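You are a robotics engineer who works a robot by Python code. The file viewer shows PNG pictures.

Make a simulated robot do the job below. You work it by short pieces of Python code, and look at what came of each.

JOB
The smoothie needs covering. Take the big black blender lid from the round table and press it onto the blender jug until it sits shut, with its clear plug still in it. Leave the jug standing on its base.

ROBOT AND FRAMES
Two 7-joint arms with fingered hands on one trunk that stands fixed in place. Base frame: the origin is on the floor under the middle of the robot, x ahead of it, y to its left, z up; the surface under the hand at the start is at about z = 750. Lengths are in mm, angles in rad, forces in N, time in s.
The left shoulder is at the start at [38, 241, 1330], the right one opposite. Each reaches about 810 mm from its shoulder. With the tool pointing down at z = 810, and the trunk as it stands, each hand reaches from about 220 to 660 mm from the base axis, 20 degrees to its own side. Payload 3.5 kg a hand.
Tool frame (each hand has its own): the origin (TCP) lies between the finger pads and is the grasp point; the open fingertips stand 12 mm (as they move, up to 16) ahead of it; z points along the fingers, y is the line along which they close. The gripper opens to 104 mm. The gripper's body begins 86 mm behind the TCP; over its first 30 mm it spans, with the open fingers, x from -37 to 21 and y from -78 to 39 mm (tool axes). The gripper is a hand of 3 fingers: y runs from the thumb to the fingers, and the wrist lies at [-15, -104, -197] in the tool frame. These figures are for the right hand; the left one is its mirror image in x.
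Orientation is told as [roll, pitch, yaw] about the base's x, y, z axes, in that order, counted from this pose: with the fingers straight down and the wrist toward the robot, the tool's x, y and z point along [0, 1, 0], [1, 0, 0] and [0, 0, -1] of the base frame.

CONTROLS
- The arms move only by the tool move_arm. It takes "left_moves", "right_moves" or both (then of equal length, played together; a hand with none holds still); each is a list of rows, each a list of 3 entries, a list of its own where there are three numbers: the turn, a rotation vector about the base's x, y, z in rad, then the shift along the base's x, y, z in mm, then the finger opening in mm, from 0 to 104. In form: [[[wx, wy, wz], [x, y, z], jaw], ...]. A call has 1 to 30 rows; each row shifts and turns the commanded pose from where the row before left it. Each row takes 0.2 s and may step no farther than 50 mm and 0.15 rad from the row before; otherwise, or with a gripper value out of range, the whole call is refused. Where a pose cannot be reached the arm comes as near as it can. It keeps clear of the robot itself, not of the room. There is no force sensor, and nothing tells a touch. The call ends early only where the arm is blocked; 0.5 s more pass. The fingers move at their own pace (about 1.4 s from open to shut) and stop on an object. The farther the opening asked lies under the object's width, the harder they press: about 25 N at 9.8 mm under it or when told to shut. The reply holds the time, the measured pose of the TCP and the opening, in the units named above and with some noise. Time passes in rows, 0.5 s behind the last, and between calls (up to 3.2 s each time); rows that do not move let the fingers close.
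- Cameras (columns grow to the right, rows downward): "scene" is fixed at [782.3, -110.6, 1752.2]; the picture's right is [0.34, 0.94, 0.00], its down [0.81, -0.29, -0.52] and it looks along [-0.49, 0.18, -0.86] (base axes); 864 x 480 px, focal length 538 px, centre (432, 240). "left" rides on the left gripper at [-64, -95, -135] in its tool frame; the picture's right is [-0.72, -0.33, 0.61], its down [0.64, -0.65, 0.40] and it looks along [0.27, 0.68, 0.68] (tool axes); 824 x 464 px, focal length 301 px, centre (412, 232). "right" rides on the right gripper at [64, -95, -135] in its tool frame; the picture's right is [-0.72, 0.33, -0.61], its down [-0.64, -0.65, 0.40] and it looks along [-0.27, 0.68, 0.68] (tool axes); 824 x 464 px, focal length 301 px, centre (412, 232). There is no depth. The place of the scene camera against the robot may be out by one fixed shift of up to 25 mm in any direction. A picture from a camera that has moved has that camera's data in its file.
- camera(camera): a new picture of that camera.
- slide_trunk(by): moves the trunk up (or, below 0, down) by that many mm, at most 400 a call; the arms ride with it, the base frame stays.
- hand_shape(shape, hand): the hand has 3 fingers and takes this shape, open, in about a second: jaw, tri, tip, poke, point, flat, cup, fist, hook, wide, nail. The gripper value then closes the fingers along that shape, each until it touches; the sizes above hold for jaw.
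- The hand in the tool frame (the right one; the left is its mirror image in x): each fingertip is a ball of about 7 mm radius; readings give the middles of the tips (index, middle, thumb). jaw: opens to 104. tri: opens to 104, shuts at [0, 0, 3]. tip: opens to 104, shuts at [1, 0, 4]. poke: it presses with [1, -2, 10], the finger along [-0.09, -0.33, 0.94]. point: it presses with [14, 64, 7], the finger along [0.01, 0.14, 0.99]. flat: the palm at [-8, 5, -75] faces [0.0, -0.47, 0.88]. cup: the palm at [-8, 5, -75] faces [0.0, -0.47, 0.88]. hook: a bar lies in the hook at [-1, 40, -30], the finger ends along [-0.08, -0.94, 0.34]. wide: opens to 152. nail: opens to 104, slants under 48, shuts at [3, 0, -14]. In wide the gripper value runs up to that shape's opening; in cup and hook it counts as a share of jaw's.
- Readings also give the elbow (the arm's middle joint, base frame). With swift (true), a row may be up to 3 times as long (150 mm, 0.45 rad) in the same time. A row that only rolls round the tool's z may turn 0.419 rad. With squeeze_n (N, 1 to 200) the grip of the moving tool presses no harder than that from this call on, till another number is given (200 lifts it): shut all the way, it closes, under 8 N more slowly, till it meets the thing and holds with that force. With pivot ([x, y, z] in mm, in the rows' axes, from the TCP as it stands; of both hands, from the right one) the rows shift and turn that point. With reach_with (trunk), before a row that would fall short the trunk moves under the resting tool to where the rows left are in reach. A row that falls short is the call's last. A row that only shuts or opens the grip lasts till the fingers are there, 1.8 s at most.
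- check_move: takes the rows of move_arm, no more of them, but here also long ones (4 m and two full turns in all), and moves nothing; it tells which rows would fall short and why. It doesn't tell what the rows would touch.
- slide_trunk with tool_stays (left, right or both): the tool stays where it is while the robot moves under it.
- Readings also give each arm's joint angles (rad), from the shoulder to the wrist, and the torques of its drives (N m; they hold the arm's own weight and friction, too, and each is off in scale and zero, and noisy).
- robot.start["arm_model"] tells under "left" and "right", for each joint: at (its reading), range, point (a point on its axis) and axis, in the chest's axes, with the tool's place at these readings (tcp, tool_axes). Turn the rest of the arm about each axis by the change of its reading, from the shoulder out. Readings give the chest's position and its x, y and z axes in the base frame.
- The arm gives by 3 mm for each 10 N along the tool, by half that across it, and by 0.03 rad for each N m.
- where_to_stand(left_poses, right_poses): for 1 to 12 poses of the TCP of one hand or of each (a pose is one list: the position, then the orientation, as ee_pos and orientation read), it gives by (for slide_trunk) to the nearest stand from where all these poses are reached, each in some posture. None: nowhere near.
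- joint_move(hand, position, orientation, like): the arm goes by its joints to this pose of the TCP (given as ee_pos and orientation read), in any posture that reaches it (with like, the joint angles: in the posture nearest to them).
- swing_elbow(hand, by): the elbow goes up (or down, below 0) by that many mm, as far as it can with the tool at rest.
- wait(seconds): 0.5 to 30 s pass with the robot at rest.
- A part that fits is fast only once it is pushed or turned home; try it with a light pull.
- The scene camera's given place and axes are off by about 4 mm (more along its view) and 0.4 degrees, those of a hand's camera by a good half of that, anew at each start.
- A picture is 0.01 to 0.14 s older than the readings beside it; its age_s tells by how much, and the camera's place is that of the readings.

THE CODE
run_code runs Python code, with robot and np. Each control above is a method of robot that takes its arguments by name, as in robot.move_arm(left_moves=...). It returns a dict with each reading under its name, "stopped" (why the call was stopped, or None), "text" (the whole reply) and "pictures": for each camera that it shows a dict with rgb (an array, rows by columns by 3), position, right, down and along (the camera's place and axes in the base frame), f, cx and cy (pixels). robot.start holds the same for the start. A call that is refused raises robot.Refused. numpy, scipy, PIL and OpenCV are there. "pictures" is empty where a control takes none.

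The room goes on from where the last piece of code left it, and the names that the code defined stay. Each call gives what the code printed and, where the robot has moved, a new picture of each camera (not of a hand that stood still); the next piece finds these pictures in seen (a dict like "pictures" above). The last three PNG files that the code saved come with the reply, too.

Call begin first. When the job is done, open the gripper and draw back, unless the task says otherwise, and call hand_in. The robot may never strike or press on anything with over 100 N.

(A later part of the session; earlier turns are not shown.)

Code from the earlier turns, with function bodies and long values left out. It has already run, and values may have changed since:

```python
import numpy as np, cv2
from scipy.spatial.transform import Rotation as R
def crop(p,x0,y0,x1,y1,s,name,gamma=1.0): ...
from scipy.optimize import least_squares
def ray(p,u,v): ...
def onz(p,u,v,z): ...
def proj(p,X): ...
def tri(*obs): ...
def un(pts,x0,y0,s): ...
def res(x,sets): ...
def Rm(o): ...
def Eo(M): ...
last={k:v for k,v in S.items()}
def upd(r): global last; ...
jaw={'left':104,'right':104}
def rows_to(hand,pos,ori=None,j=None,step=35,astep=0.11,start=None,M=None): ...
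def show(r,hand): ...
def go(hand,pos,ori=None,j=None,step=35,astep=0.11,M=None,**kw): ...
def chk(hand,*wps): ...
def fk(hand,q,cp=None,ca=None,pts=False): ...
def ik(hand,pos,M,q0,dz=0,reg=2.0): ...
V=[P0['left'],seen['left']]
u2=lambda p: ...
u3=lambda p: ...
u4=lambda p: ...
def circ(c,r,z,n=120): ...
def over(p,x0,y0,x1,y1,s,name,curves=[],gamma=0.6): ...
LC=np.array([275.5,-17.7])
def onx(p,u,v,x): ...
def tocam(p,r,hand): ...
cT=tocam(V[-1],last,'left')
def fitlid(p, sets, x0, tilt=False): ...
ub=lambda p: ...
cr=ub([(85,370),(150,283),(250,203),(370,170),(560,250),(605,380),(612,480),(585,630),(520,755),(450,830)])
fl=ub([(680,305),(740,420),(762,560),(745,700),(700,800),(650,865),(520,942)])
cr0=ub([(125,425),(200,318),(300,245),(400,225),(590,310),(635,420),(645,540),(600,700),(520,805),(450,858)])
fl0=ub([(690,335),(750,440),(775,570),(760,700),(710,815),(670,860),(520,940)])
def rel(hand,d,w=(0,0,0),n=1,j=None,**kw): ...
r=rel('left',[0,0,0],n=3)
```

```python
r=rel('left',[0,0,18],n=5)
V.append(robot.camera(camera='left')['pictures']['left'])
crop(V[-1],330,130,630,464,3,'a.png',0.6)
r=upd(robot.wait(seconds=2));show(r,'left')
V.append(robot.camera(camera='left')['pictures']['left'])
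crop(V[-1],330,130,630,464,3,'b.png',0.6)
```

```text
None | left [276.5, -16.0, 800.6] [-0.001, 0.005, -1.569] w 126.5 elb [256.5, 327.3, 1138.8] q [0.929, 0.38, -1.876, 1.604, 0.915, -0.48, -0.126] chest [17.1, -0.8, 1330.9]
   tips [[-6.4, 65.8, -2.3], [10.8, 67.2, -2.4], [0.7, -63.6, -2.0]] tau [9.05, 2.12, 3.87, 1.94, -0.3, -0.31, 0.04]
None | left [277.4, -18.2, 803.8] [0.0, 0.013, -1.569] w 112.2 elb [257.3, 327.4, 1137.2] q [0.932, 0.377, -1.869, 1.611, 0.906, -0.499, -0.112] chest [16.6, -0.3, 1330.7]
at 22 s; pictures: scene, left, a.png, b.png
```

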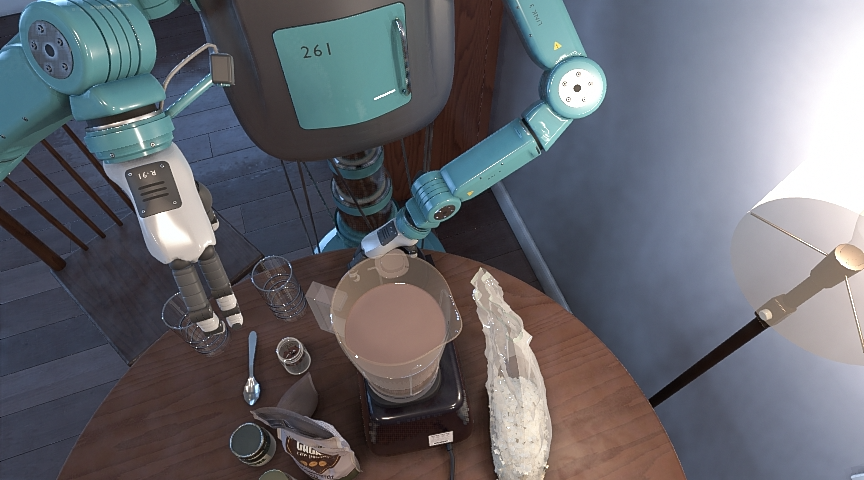

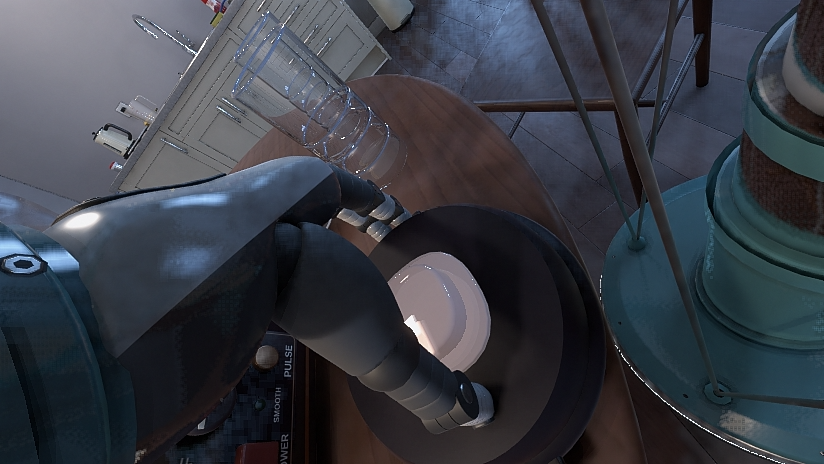

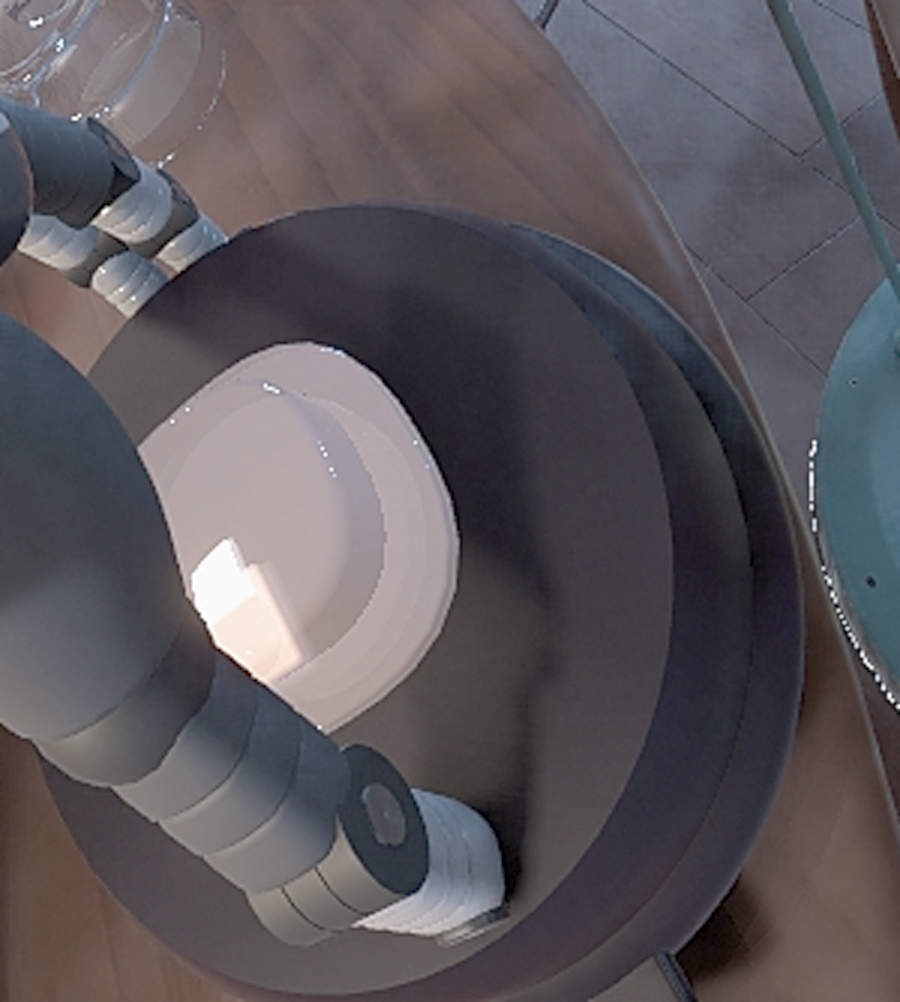

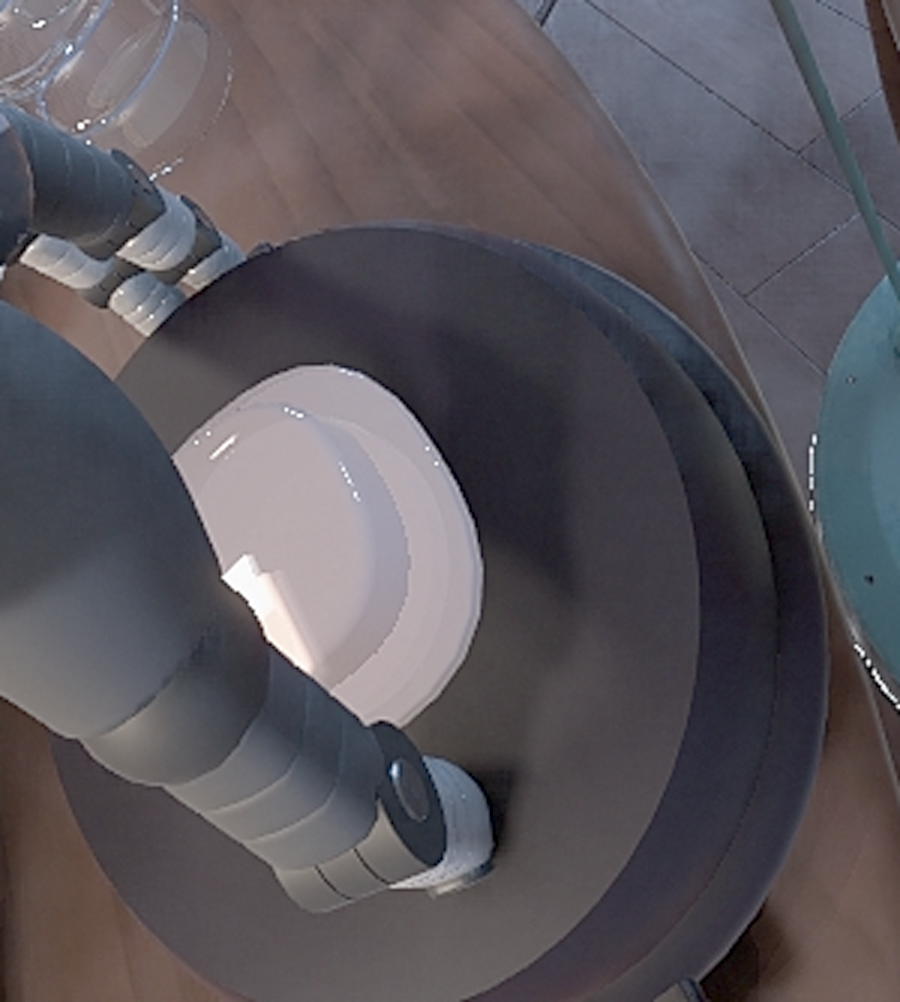

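```python
r=rel('left',[0,-2,24],n=3,j=115)
r=rel('left',[0,0,0],j=152)
V.append(robot.camera(camera='left')['pictures']['left']);cT=tocam(V[-1],last,'left')
over(V[-1],380,160,680,464,3,'a.png',[circ(LC,66.5,797),circ(LC,73.7,774),circ(LC,78.8,763.3)])
```

```text
None | left [276.4, -16.0, 823.0] [-0.002, 0.004, -1.569] w 115.3 elb [255.0, 338.7, 1144.7] q [0.951, 0.414, -1.85, 1.689, 0.894, -0.536, -0.087] chest [17.7, 0.3, 1330.4]
   tips [[-6.1, 63.8, 0.0], [10.8, 64.4, 0.7], [-0.1, -65.7, -1.8]] tau [9.87, 0.22, 5.43, 4.15, 0.1, 0.76, 0.09]
None | left [276.3, -16.2, 822.7] [-0.002, 0.004, -1.569] w 151.8 elb [260.4, 338.8, 1143.9] q [0.951, 0.414, -1.852, 1.689, 0.895, -0.532, -0.089] chest [17.7, 0.2, 1330.5]
   tips [[-5.9, 82.7, -14.1], [11.4, 83.5, -12.7], [0.3, -82.6, -14.8]] tau [9.55, -0.29, 5.68, 4.18, 0.0, 0.69, 0.1]
at 24 s; pictures: scene, left, a.png
```

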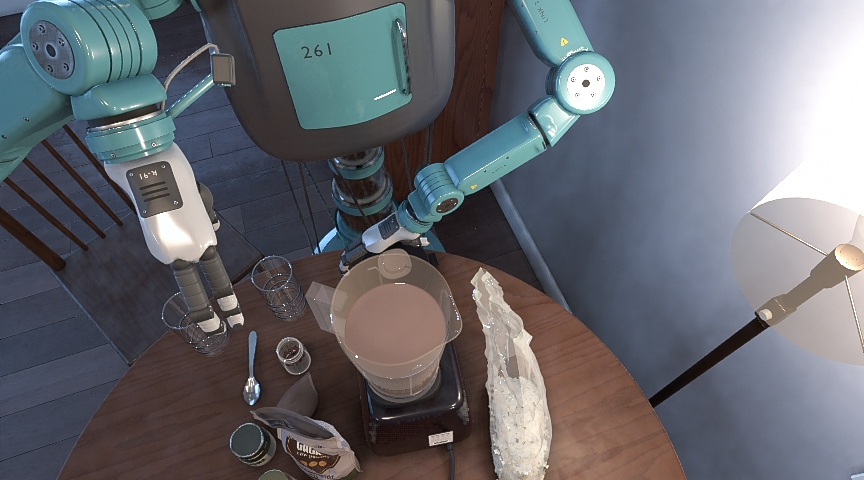

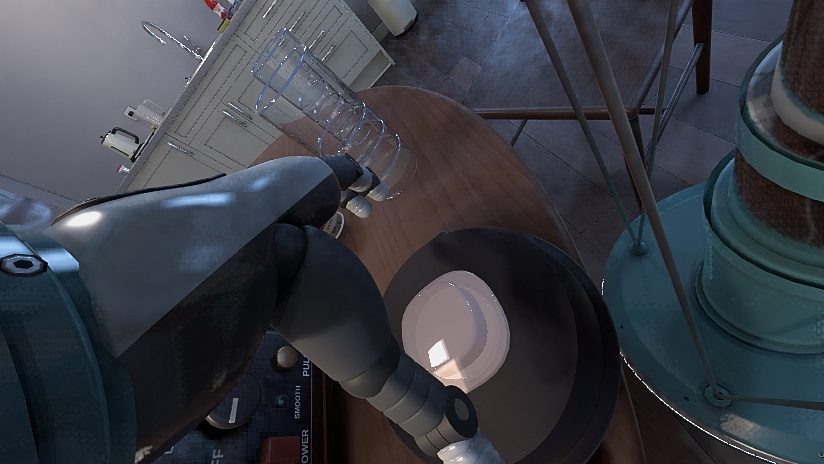

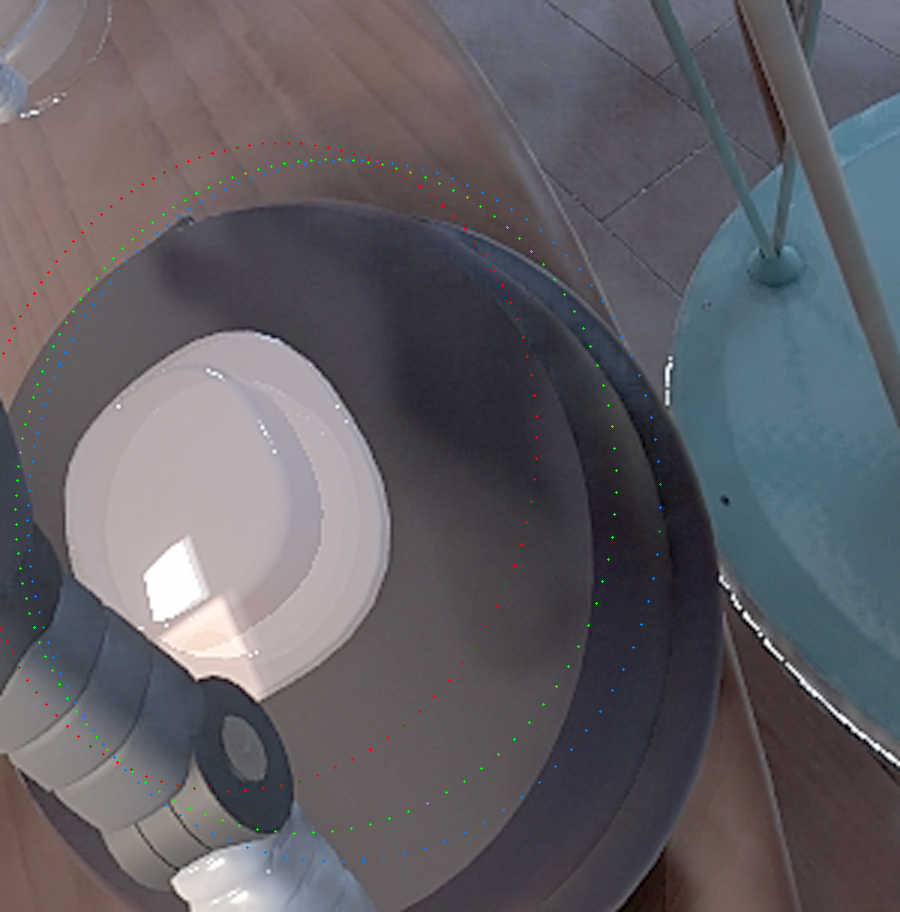

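```python
ub=lambda p:un(p,380,160,3)
cr=ub([(10,410),(70,310),(150,240),(300,202),(480,275),(555,390),(592,540),(580,690),(510,820),(410,905)])
fl=ub([(520,255),(630,355),(700,490),(722,640),(690,800),(620,905)])
x,e=fitlid(cT,[(cr,66.5,0),(fl,78.8,33.6)],[0,-15,25]);print(x,e,np.array(last['left_ee_pos'])+Rm(last['left_orientation'])@x)
r=rel('left',[0,18,50],n=3)
r=upd(robot.hand_shape(shape='jaw',hand='left'));jaw['left']=104
r=rel('left',[0,0,0],j=70);print(r['left_fingertips'])
V.append(robot.camera(camera='left')['pictures']['left'])
crop(V[-1],400,220,640,464,4,'a.png',0.6)
```

```text
[  3.226 -18.05   22.686] [-0.6  0.   0.6  0.1  0.7 -0.3 -0.2  0.6  0.3  0.2  0.1 -0.6 -0.7 -0.4  0.1  0.2] [279.448   1.946 800.08 ]
None | left [276.5, 1.1, 872.9] [-0.002, 0.004, -1.569] w 151.9 elb [264.4, 365.1, 1171.6] q [1.042, 0.513, -1.833, 1.89, 0.902, -0.62, -0.023] chest [17.6, 0.2, 1330.4]
   tips [[-5.9, 82.7, -14.1], [11.4, 83.5, -12.7], [0.3, -82.6, -14.8]] tau [9.5, 0.91, 5.77, 4.12, 0.07, 0.67, 0.08]
None | left [276.3, 1.0, 872.6] [-0.002, 0.004, -1.569] w 70.3 elb [265.4, 361.3, 1173.6] q [1.042, 0.513, -1.833, 1.888, 0.904, -0.62, -0.023] chest [17.7, 0.2, 1330.4]
   tips [[-6.2, 43.4, 3.3], [10.3, 43.2, 4.4], [0.1, -43.3, 3.3]] tau [9.73, 0.74, 5.88, 3.93, -0.01, 0.7, 0.08]
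[[-6.2, 43.4, 3.3], [10.3, 43.2, 4.4], [0.1, -43.3, 3.3]]
at 27 s; pictures: scene, left, a.png
```

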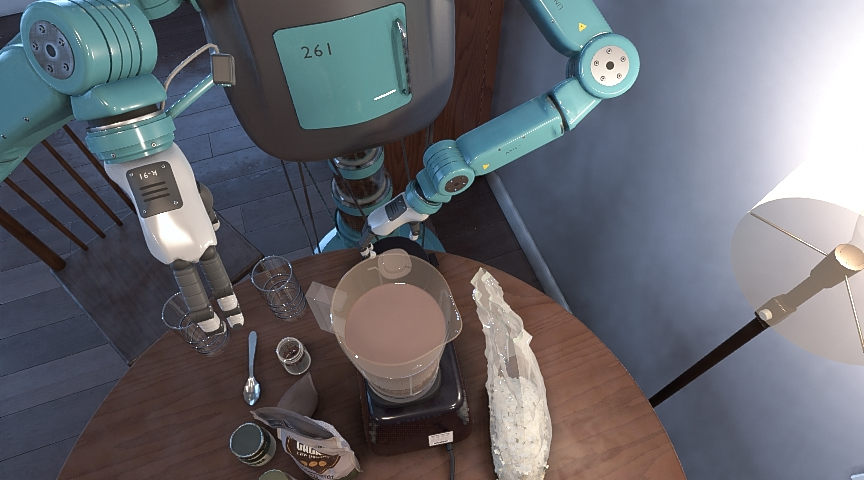

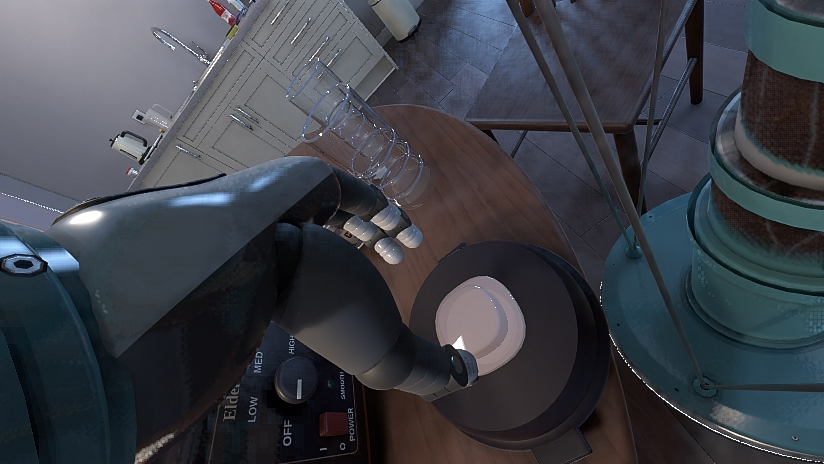

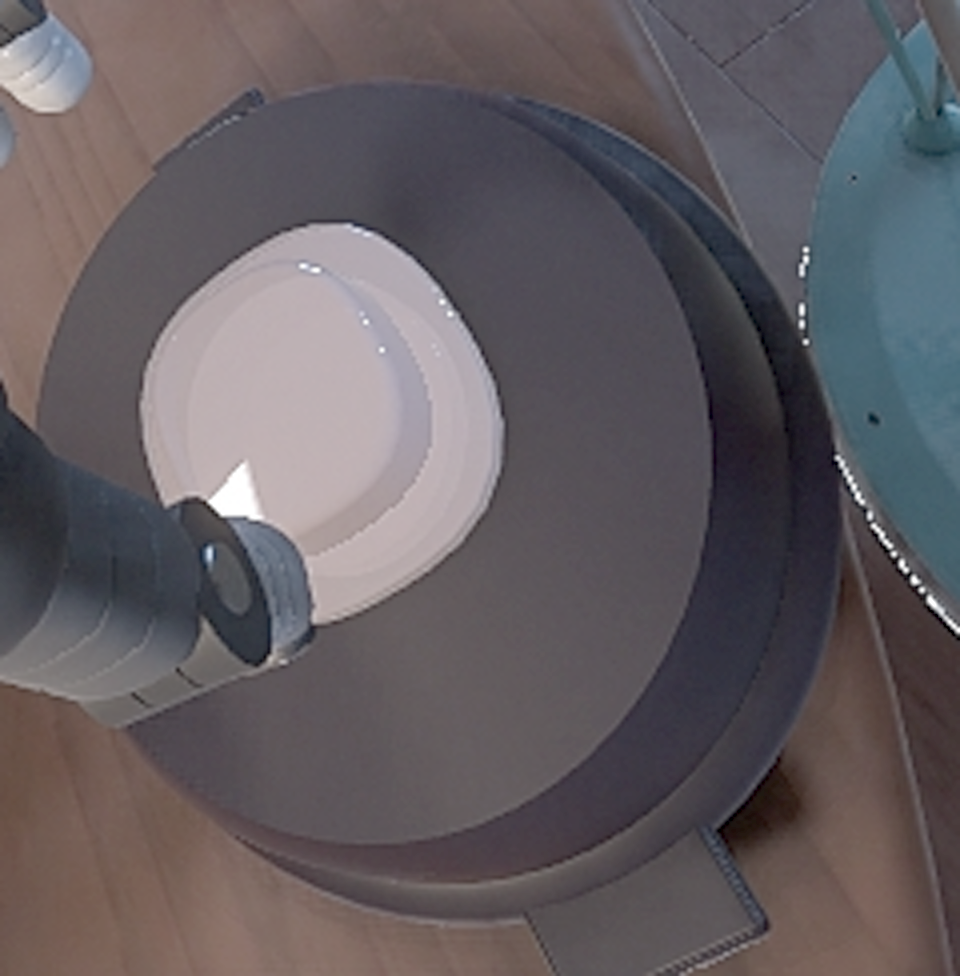

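```python
cT=tocam(V[-1],last,'left')
ub=lambda p:un(p,400,220,4)
cr=ub([(38,420),(75,270),(160,165),(270,100),(400,83),(600,180),(690,320),(713,470),(670,650),(560,780),(400,843),(260,825)])
fl=ub([(600,122),(720,210),(810,360),(840,500),(820,670),(740,800),(450,923),(330,900)])
x,e=fitlid(cT,[(cr,66.5,0),(fl,78.8,33.6)],[0,0,75]);print(x,e,np.array(last['left_ee_pos'])+Rm(last['left_orientation'])@x)
zc=x[2]
def tz(p,u,v,z): return onz(p,u,v,z)
print('tab',[tz(cT,*q,zc+29) for q in ub([(768,928),(707,826),(527,915),(262,90)])])
print('knob foot',np.array([tz(cT,*q,zc-4.5)[:2]-x[:2] for q in ub([(432,410),(415,340),(400,495),(320,553),(188,410)])]))
print('knob top',np.array([tz(cT,*q,zc-19)[:2]-x[:2] for q in ub([(310,264),(225,290),(157,400),(380,350),(398,410),(370,480),(300,528)])]))
r=rel('left',[x[0]-1,-x[1],-45],n=4)
V.append(robot.camera(camera='left')['pictures']['left'])
crop(V[-1],340,180,620,464,3,'a.png',0.6)
```

```text
[ 3.297 -2.648 72.507] [-1.6  0.8  0.1  0.   0.2  0.1  0.5  0.3  0.4  0.1 -0.   0.   0.5  0.  -0.8 -0.8 -0.2 -0.6  0.1  1.3] [279.447   3.944 800.098]
tab [array([-10.719, -92.882, 101.507]), array([-11.258, -79.404, 101.507]), array([ 21.773, -78.477, 101.507]), array([-16.757,  83.843, 101.507])]
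knob foot [[-20.902 -13.785]
 [-25.051  -2.152]
 [ -8.461 -22.298]
 [  9.085 -22.784]
 [ 19.983  12.976]]
knob top [[-19.785  13.827]
 [ -3.408  20.168]
 [ 18.458  10.727]
 [-22.3    -6.507]
 [-19.582 -16.325]
 [ -9.689 -22.851]
 [  4.674 -22.81 ]]
None | left [278.3, 5.3, 827.8] [-0.004, 0.004, -1.569] w 69.9 elb [256.4, 356.2, 1153.8] q [0.981, 0.475, -1.873, 1.735, 0.922, -0.515, -0.108] chest [17.7, 0.2, 1330.4]
   tips [[-6.0, 41.8, 3.7], [10.7, 41.3, 4.1], [0.1, -43.3, 3.3]] tau [8.98, -0.07, 5.78, 3.8, -0.03, 0.74, 0.03]
at 28 s; pictures: scene, left, a.png
```

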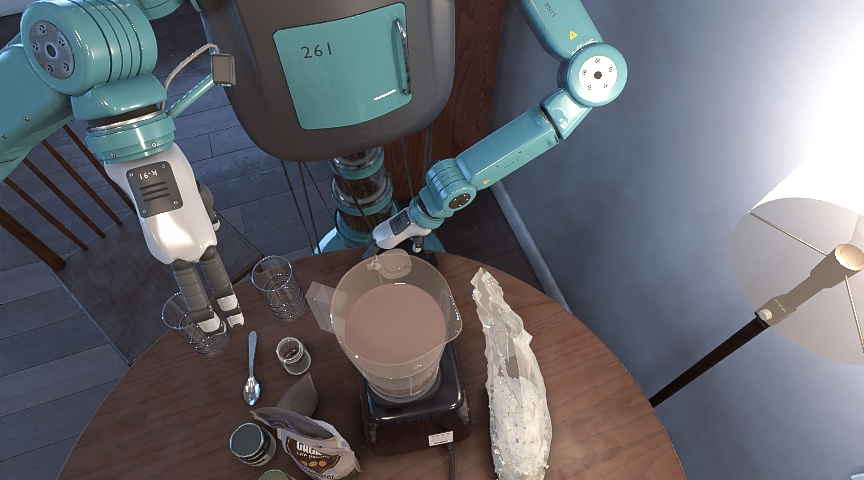

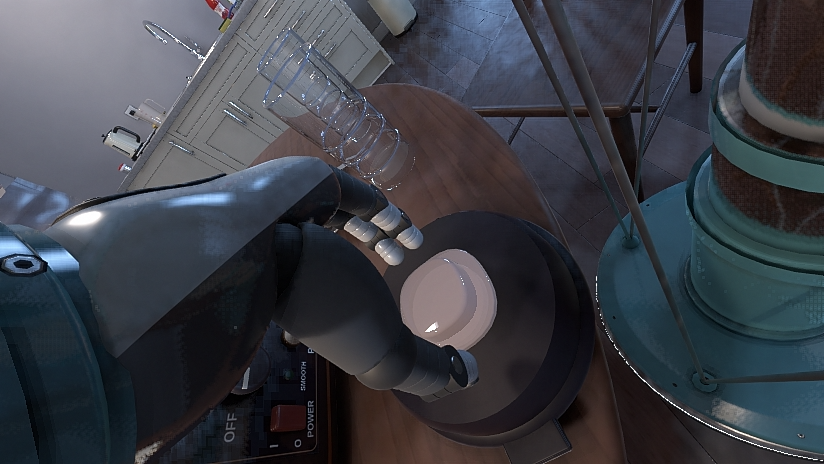

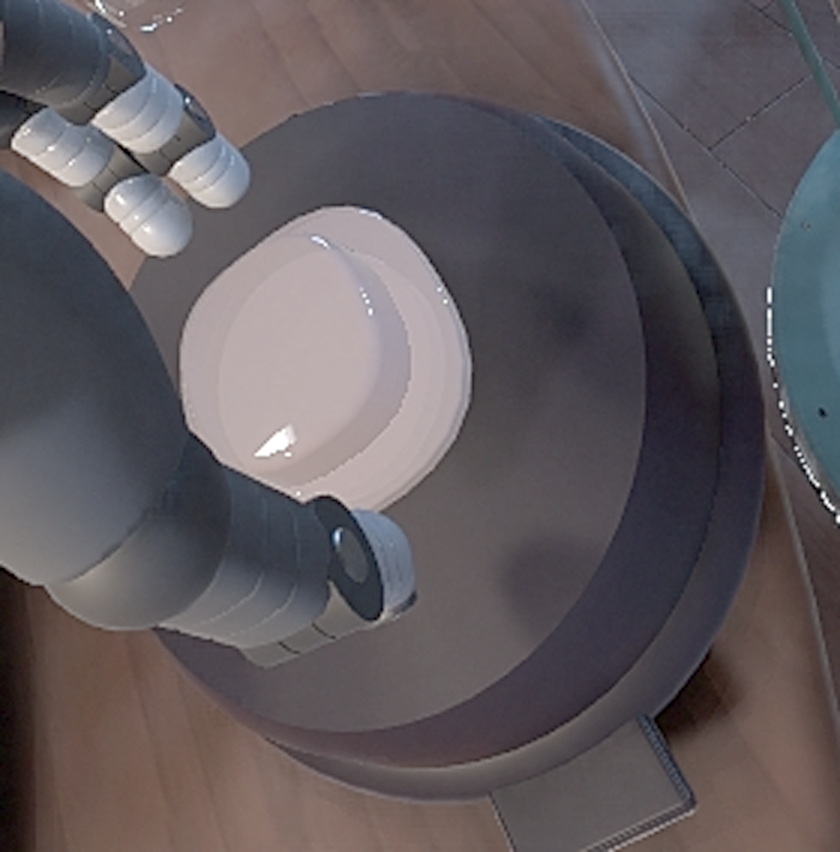

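```python
ub=lambda p:un(p,340,180,3)
cr=ub([(130,280),(250,142),(330,103),(400,92),(570,165),(630,265),(646,380),(620,520),(550,640),(450,712),(360,732),(260,715)])
fl=ub([(600,137),(690,210),(745,310),(765,430),(750,570),(700,665),(450,803),(340,782)])
x,e=fitlid(cT,[(cr,66.5,0),(fl,78.8,33.6)],[0,0,30]);print(x,e,np.array(last['left_ee_pos'])+Rm(last['left_orientation'])@x)
dz=-(x[2]-17.0)
r=rel('left',[x[0]-1,-x[1],dz],n=3)
V.append(robot.camera(camera='left')['pictures']['left'])
r=rel('left',[0,0,0],j=20,squeeze_n=20)
r=rel('left',[0,0,0],n=3)
V.append(robot.camera(camera='left')['pictures']['left'])
crop(V[-1],340,180,620,464,3,'a.png',0.6)
r=rel('left',[0,0,6],n=4)
V.append(robot.camera(camera='left')['pictures']['left'])
crop(V[-1],340,180,620,464,3,'b.png',0.6)
```

```text
[ 0.605  1.264 28.258] [ 0.7 -0.9 -0.5 -0.1  0.5  0.4 -0.2 -0.2  0.4  0.3 -0.1 -0.3  0.9  0.7 -0.1 -1.  -0.2 -0.4 -0.   0.4] [278.794   4.15  799.535]
None | left [278.4, 2.8, 816.8] [-0.002, 0.004, -1.571] w 69.9 elb [256.6, 343.9, 1149.5] q [0.963, 0.454, -1.878, 1.693, 0.923, -0.492, -0.124] chest [17.7, 0.1, 1330.4]
   tips [[-6.0, 41.8, 3.7], [10.7, 41.3, 4.1], [0.1, -43.3, 3.3]] tau [8.88, 0.65, 5.55, 3.61, 0.01, 0.77, 0.08]
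None | left [278.8, 3.2, 816.5] [-0.002, 0.004, -1.571] w 39.6 elb [256.6, 343.9, 1149.5] q [0.963, 0.454, -1.88, 1.691, 0.925, -0.49, -0.126] chest [17.6, 0.2, 1330.4]
   tips [[-6.7, 26.4, 4.0], [10.6, 27.0, 3.9], [-0.6, -27.3, 2.1]] tau [9.29, 0.7, 5.29, 3.84, -0.09, 0.46, 0.12]
None | left [278.7, 3.2, 816.5] [-0.002, 0.004, -1.569] w 38.8 elb [256.6, 343.9, 1149.5] q [0.963, 0.454, -1.88, 1.691, 0.923, -0.492, -0.124] chest [17.6, 0.1, 1330.4]
   tips [[-6.2, 25.5, 4.4], [10.6, 27.0, 3.9], [0.2, -25.9, 2.0]] tau [9.47, 0.44, 5.34, 3.63, -0.1, 0.44, 0.1]
None | left [278.6, 3.1, 822.6] [-0.002, 0.004, -1.569] w 38.8 elb [256.9, 352.3, 1151.9] q [0.97, 0.464, -1.873, 1.714, 0.92, -0.506, -0.115] chest [17.7, 0.2, 1330.4]
   tips [[-6.2, 25.5, 4.4], [10.6, 27.0, 3.9], [-0.6, -26.7, 3.2]] tau [10.24, 0.46, 6.08, 4.86, 0.17, 0.78, 0.1]
at 33 s; pictures: scene, left, a.png, b.png
```

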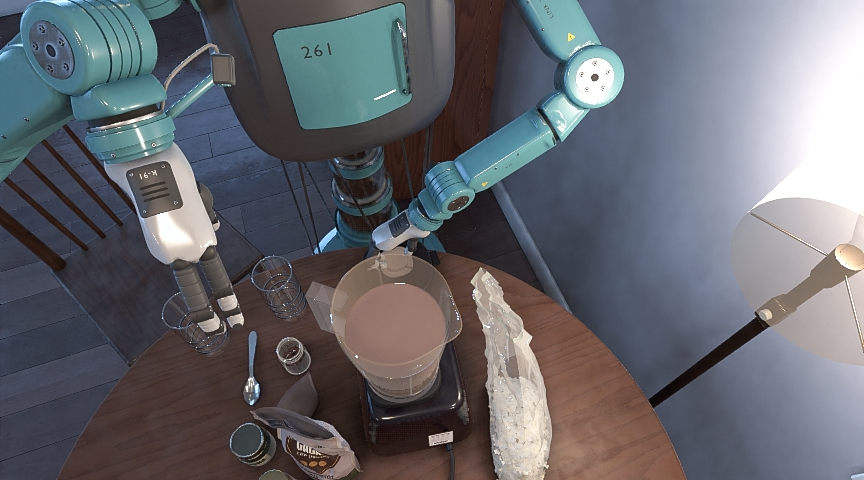

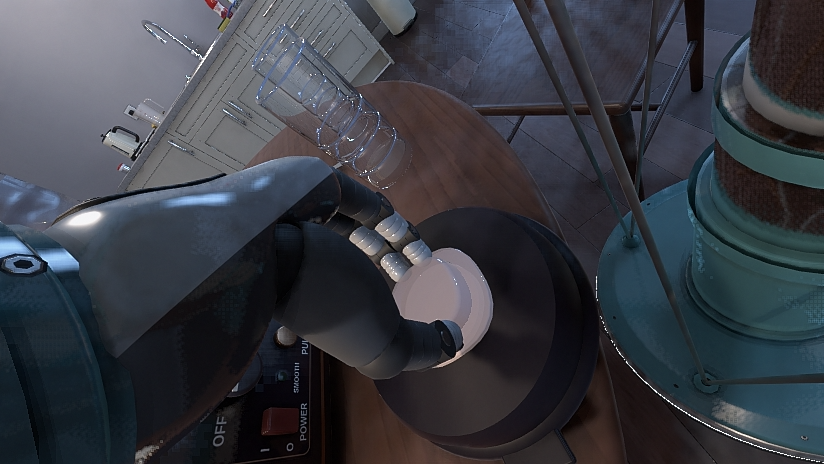

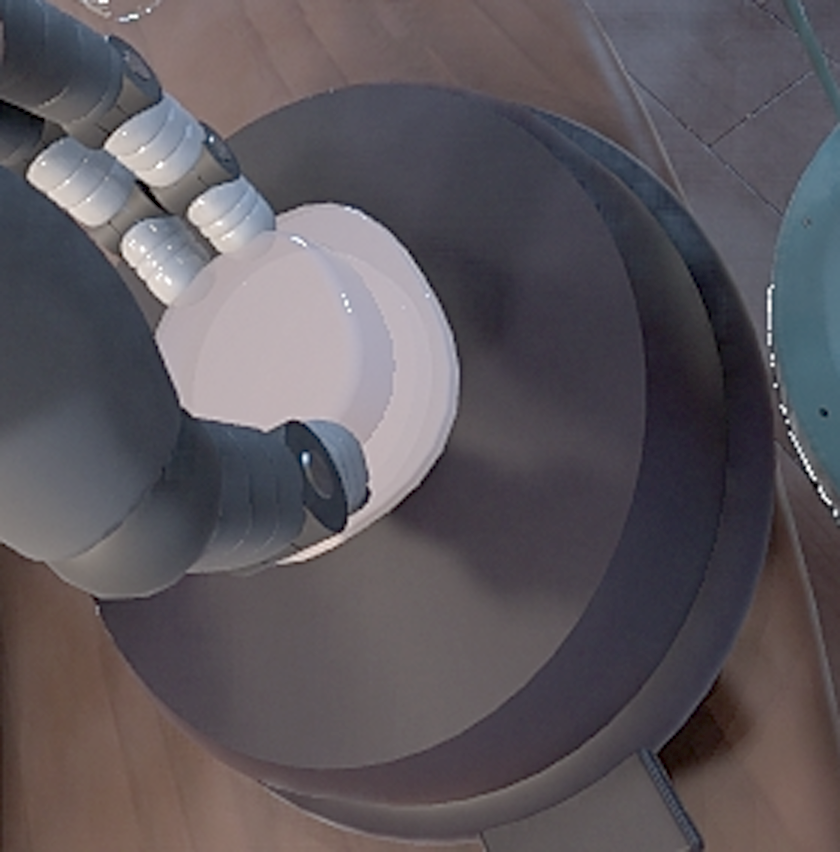

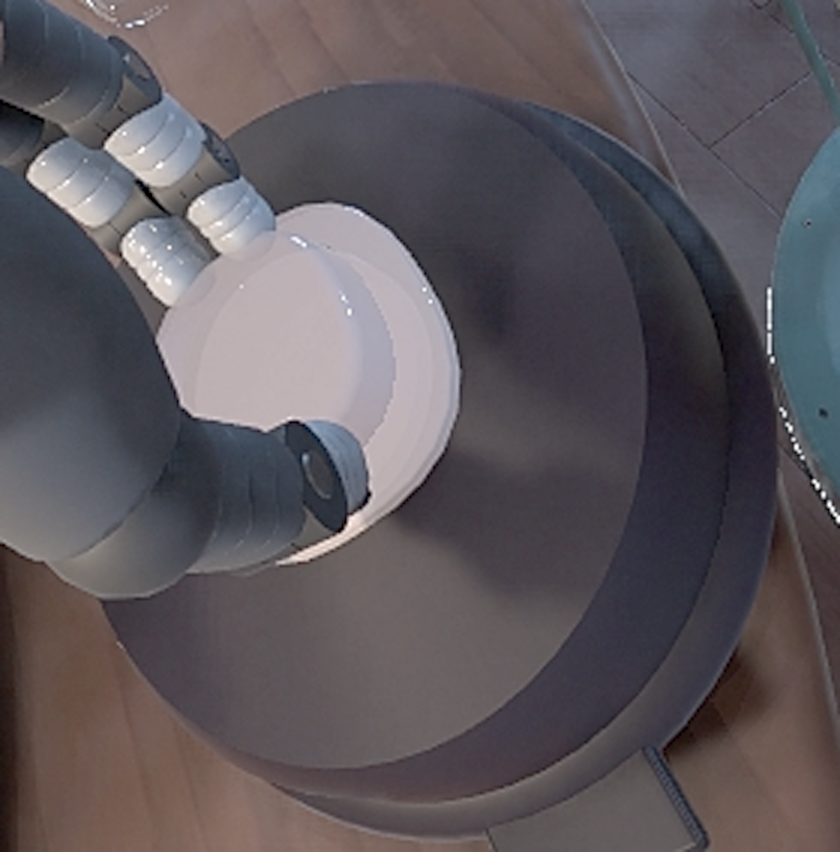

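```python
r=rel('left',[0,0,12],n=4)
V.append(robot.camera(camera='left')['pictures']['left'])
crop(V[-1],340,180,620,464,3,'a.png',0.6)
r=upd(robot.wait(seconds=4));show(r,'left')
V.append(robot.camera(camera='left')['pictures']['left'])
crop(V[-1],340,180,620,464,3,'b.png',0.6)
```

```text
None | left [278.9, 2.7, 834.4] [-0.002, 0.004, -1.569] w 38.8 elb [256.2, 352.3, 1158.3] q [0.986, 0.476, -1.862, 1.751, 0.922, -0.531, -0.103] chest [17.7, 0.1, 1330.4]
   tips [[-6.2, 25.5, 4.4], [10.6, 27.0, 3.9], [-0.6, -26.7, 3.2]] tau [10.49, 0.53, 6.03, 4.5, 0.06, 0.84, 0.09]
None | left [278.9, 2.8, 834.2] [-0.002, 0.004, -1.569] w 38.8 elb [256.2, 352.3, 1158.3] q [0.986, 0.476, -1.862, 1.751, 0.922, -0.531, -0.103] chest [17.7, 0.2, 1330.4]
at 38 s; pictures: scene, left, a.png, b.png
```

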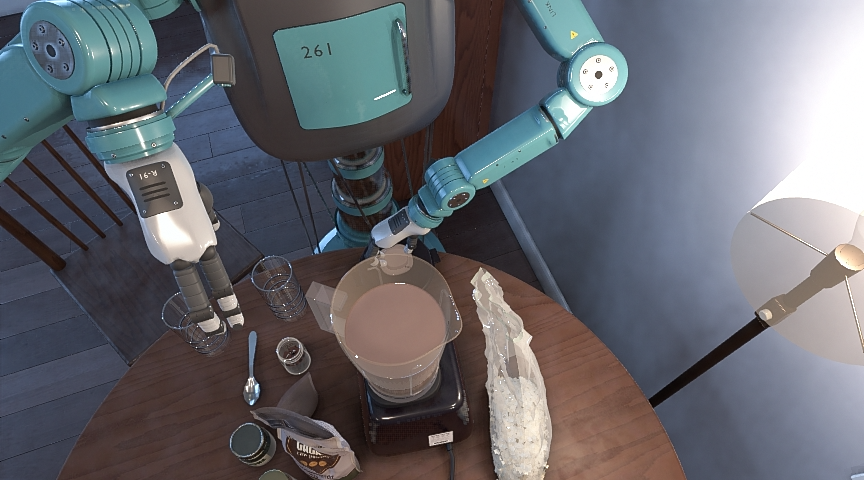

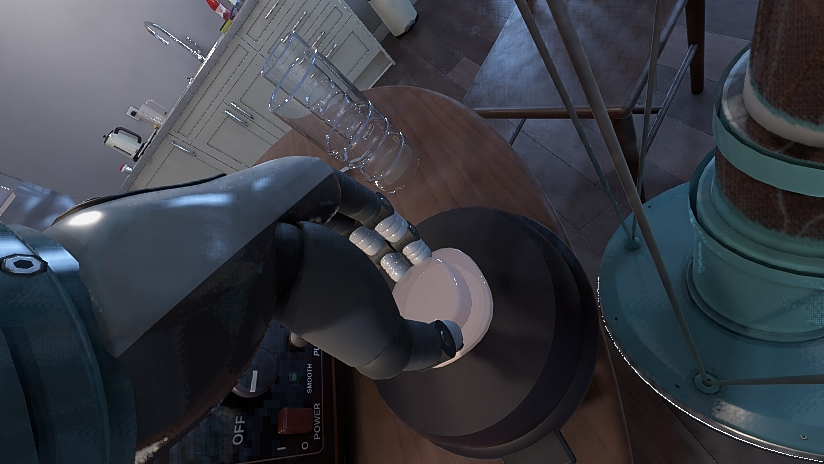

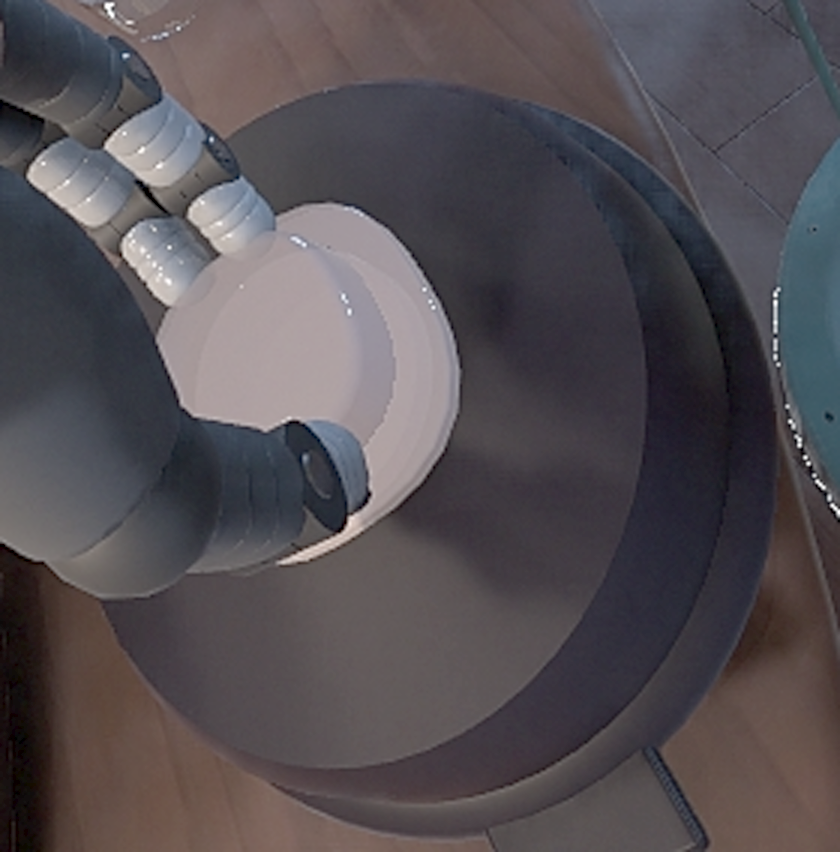

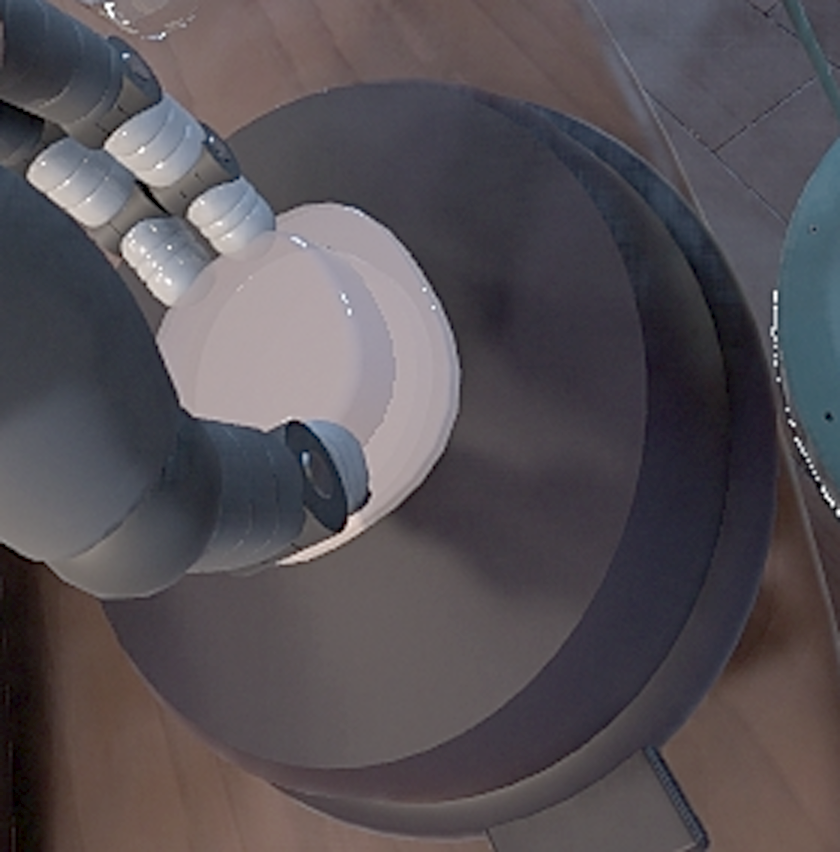

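```python
cr=ub([(235,135),(320,92),(410,80),(560,150),(625,260),(648,390),(625,545),(555,670),(450,748),(350,769),(240,750)])
fl=ub([(590,122),(690,205),(755,320),(778,450),(765,590),(715,700),(450,836),(330,818)])
xl,e=fitlid(cT,[(cr,66.5,0),(fl,78.8,33.6)],[0,0,17,0,0],tilt=True);print(xl,e)
crA=ub([(235,137),(320,95),(400,84),(560,155),(622,260),(646,390),(622,545),(555,668),(450,747),(350,769),(240,750)])
flA=ub([(590,128),(690,215),(752,330),(775,460),(760,595),(712,700),(450,843),(330,822)])
print('on table',fitlid(cT,[(crA,66.5,0),(flA,78.8,33.6)],[0,0,17,0,0],tilt=True))
r=rel('left',[0,0,66],n=6)
for dz in (0,100,200,300):
  for yaw in (-0.65,-1.0):
    q,e,el=ik('left',np.array([520,-58,1225]),Rm([0,0,yaw]),np.array([1.3,.5,-1.3,1.6,1,-1.2,.6]),dz);print(dz,yaw,q,round(e,1),el.round())
# candidate right-hand views
camR=dict(position=np.array([64,-95,-135.]),right=np.array([-0.72,0.33,-0.61]),down=np.array([-0.64,-0.65,0.40]),along=np.array([-0.27,0.68,0.68]),f=301.1,cx=412,cy=232)
def camat(c,pos,ori):
    M=Rm(ori);q=dict(c);q['position']=np.array(pos)+M@c['position']
    for k in('right','down','along'):q[k]=M@c[k]
    return q
for pos,ori in (([520,-290,1150],[0,-0.7,0.6]),([540,-290,1150],[0,-0.9,0.7]),([500,-290,1130],[0,-0.6,0.4]),([560,-300,1150],[0,-0.9,0.9])):
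    c=camat(camR,pos,ori);q,e,el=ik('right',np.array(pos),Rm(ori),np.array(last['right_joint angles']),200)
    print(pos,ori,c['position'].round(),proj(c,[[520,-58,1160],[520,-58,1220]]).round().tolist(),q,round(e,1),el.round())
```

```text
[ 0.402 -4.385 17.494 -0.004 -0.016] [-0.8 -0.1  0.8  0.7 -0.2 -0.4  0.2  0.7  0.5 -0.3 -0.2  1.1 -0.3 -0.8 -1.1 -0.2  0.4 -0.6  0.9]
on table (array([ 1.004, -4.237, 17.811,  0.   , -0.003]), array([-0.7,  0. ,  0.6,  0.7, -0.2, -0.4,  0.1,  0.8,  0.5, -0.3, -0.6,  1.1, -0.4, -1. , -0.9, -0.1,  0.4, -0. ,  0.7]))
None | left [278.6, 4.2, 900.2] [-0.002, 0.005, -1.569] w 38.8 elb [268.0, 373.7, 1185.2] q [1.094, 0.541, -1.815, 1.967, 0.937, -0.668, 0.0] chest [17.2, 1.3, 1330.6]
   tips [[-6.2, 25.5, 4.4], [10.6, 27.0, 3.9], [-0.6, -26.7, 3.2]] tau [10.17, 0.14, 6.45, 4.63, -0.07, 0.91, 0.13]
0 -0.65 [ 1.592  0.148 -1.216  1.432  1.128 -1.375  0.588] 0.0 [ 340.  259. 1331.]
0 -1.0 [ 1.557  0.15  -1.146  1.326  1.319 -1.315  0.123] 0.0 [ 339.  261. 1322.]
100 -0.65 [ 1.41   0.182 -1.31   1.485  0.971 -1.236  0.629] 0.0 [ 334.  269. 1374.]
100 -1.0 [ 1.391  0.192 -1.252  1.381  1.211 -1.148  0.13 ] 0.0 [ 333.  272. 1370.]
200 -0.65 [ 1.238  0.176 -1.392  1.414  0.818 -1.069  0.633] 0.0 [ 319.  267. 1422.]
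200 -1.0 [ 1.239  0.186 -1.349  1.306  1.119 -0.964  0.086] 0.0 [ 319.  270. 1423.]
300 -0.65 [ 1.081  0.118 -1.455  1.207  0.702 -0.859  0.599] 0.0 [ 299.  249. 1477.]
300 -1.0 [ 1.093  0.116 -1.411  1.086  1.09  -0.763 -0.044] 0.1 [ 301.  249. 1481.]
[520, -290, 1150] [0, -0.7, 0.6] [ 352. -327. 1192.] [[224.0, 76.0], [270.0, 18.0]] [ 0.594  1.057 -1.158  1.453 -2.532 -0.365 -2.689] 0.1 [ 136. -489. 1389.]
[540, -290, 1150] [0, -0.9, 0.7] [ 373. -347. 1160.] [[206.0, 102.0], [256.0, 53.0]] [ 0.667  0.908 -1.244  1.102 -2.645 -0.772 -2.568] 0.1 [ 165. -460. 1366.]
[500, -290, 1130] [0, -0.6, 0.4] [ 333. -291. 1188.] [[216.0, 18.0], [267.0, -55.0]] [ 0.123  0.899 -0.542  1.653 -2.661  0.035 -2.789] 0.1 [  76. -466. 1333.]
[560, -300, 1150] [0, -0.9, 0.9] [ 407. -389. 1160.] [[227.0, 120.0], [271.0, 75.0]] [ 0.894  0.677 -1.491  0.51  -2.792 -1.204 -2.292] 0.4 [ 228. -406. 1363.]
at 40 s; pictures: scene, left
```

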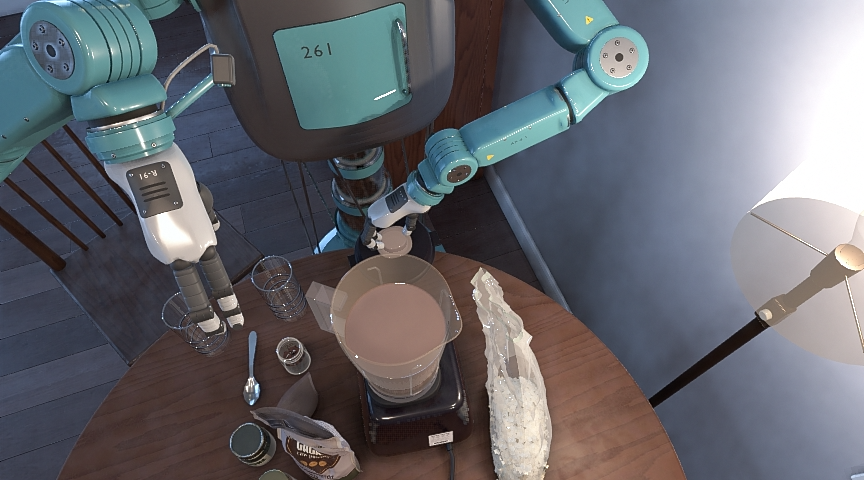

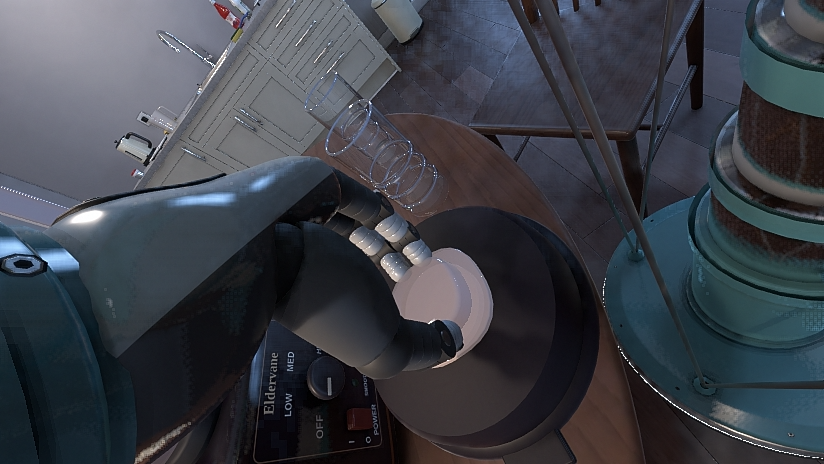

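```python
r=upd(robot.slide_trunk(by=200));show(r,'left');show(r,'right')
chk('right',([520,-320,1330],[0,-0.45,0.35]),([530,-310,1180],[0,-0.95,0.75]))
```

```text
None | left [279.7, 4.5, 1100.7] [-0.004, 0.004, -1.569] w 38.8 elb [224.1, 373.8, 1351.5] q [0.845, 0.548, -1.543, 1.908, 1.011, -0.82, -0.239] chest [2.4, 0.3, 1530.3]
None | right [486.1, -218.2, 1476.5] [-0.001, -0.001, 0.0] w 103.7 elb [247.3, -443.2, 1544.5] q [1.564, 0.812, -1.066, 1.89, -1.984, 1.698, -2.204] chest [2.4, 0.3, 1530.3]
every row is in reach
right fingertips at the last pose, as now bent (base frame): [[552.0, -281.0, 1225.0], [565.0, -293.0, 1225.0], [506.0, -333.0, 1131.0]]
at 43 s; pictures: scene, right, left
```

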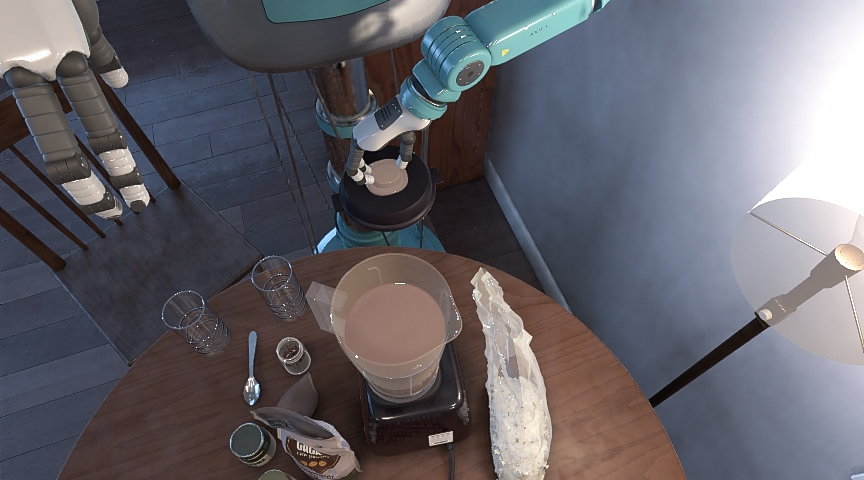

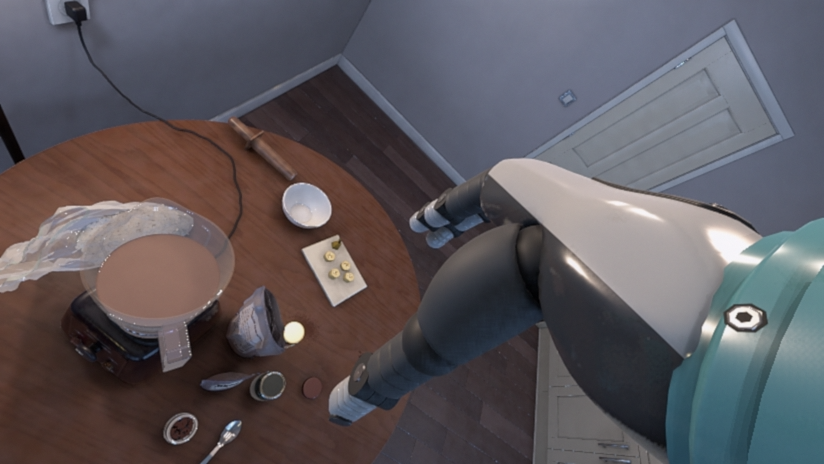

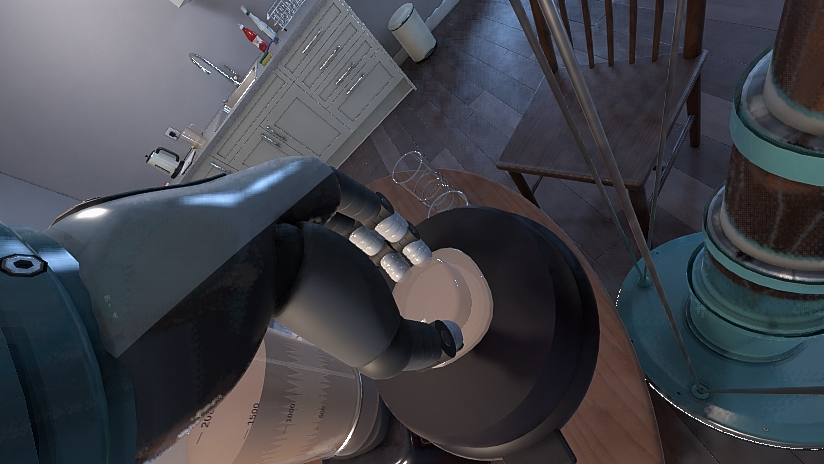

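```python
W=[seen['right']];SC=[seen['scene']]
r=go('right',[510,-290,1300],[0,-0.45,0.4])
W.append(robot.camera(camera='right')['pictures']['right'])
r=go('right',[520,-300,1180],[0,-0.95,0.75])
W.append(robot.camera(camera='right')['pictures']['right'])
JC=np.array([520.5,-58.5]);JZ=1159
for p,n in ((W[1],'a.png'),(W[2],'b.png')):
    c=proj(p,[*JC,JZ])[0].astype(int);x0=max(0,c[0]-130);y0=max(0,c[1]-110);print(x0,y0)
    over(p,x0,y0,x0+260,y0+230,4,n,[circ(JC,72.5,JZ,60)],0.8)
```

```text
None | right [509.3, -291.7, 1299.5] [-0.006, -0.447, 0.406] w 103.7 elb [114.8, -523.2, 1474.8] q [0.911, 1.285, -1.14, 1.969, -2.389, 0.429, -2.496] chest [1.3, 0.5, 1531.0]
None | right [521.4, -297.8, 1179.0] [0.019, -0.954, 0.734] w 103.7 elb [146.1, -470.1, 1377.5] q [0.648, 0.944, -1.243, 1.103, -2.683, -0.857, -2.492] chest [1.6, 0.2, 1531.4]
0 60
69 49
at 47 s; pictures: scene, right, a.png, b.png
```

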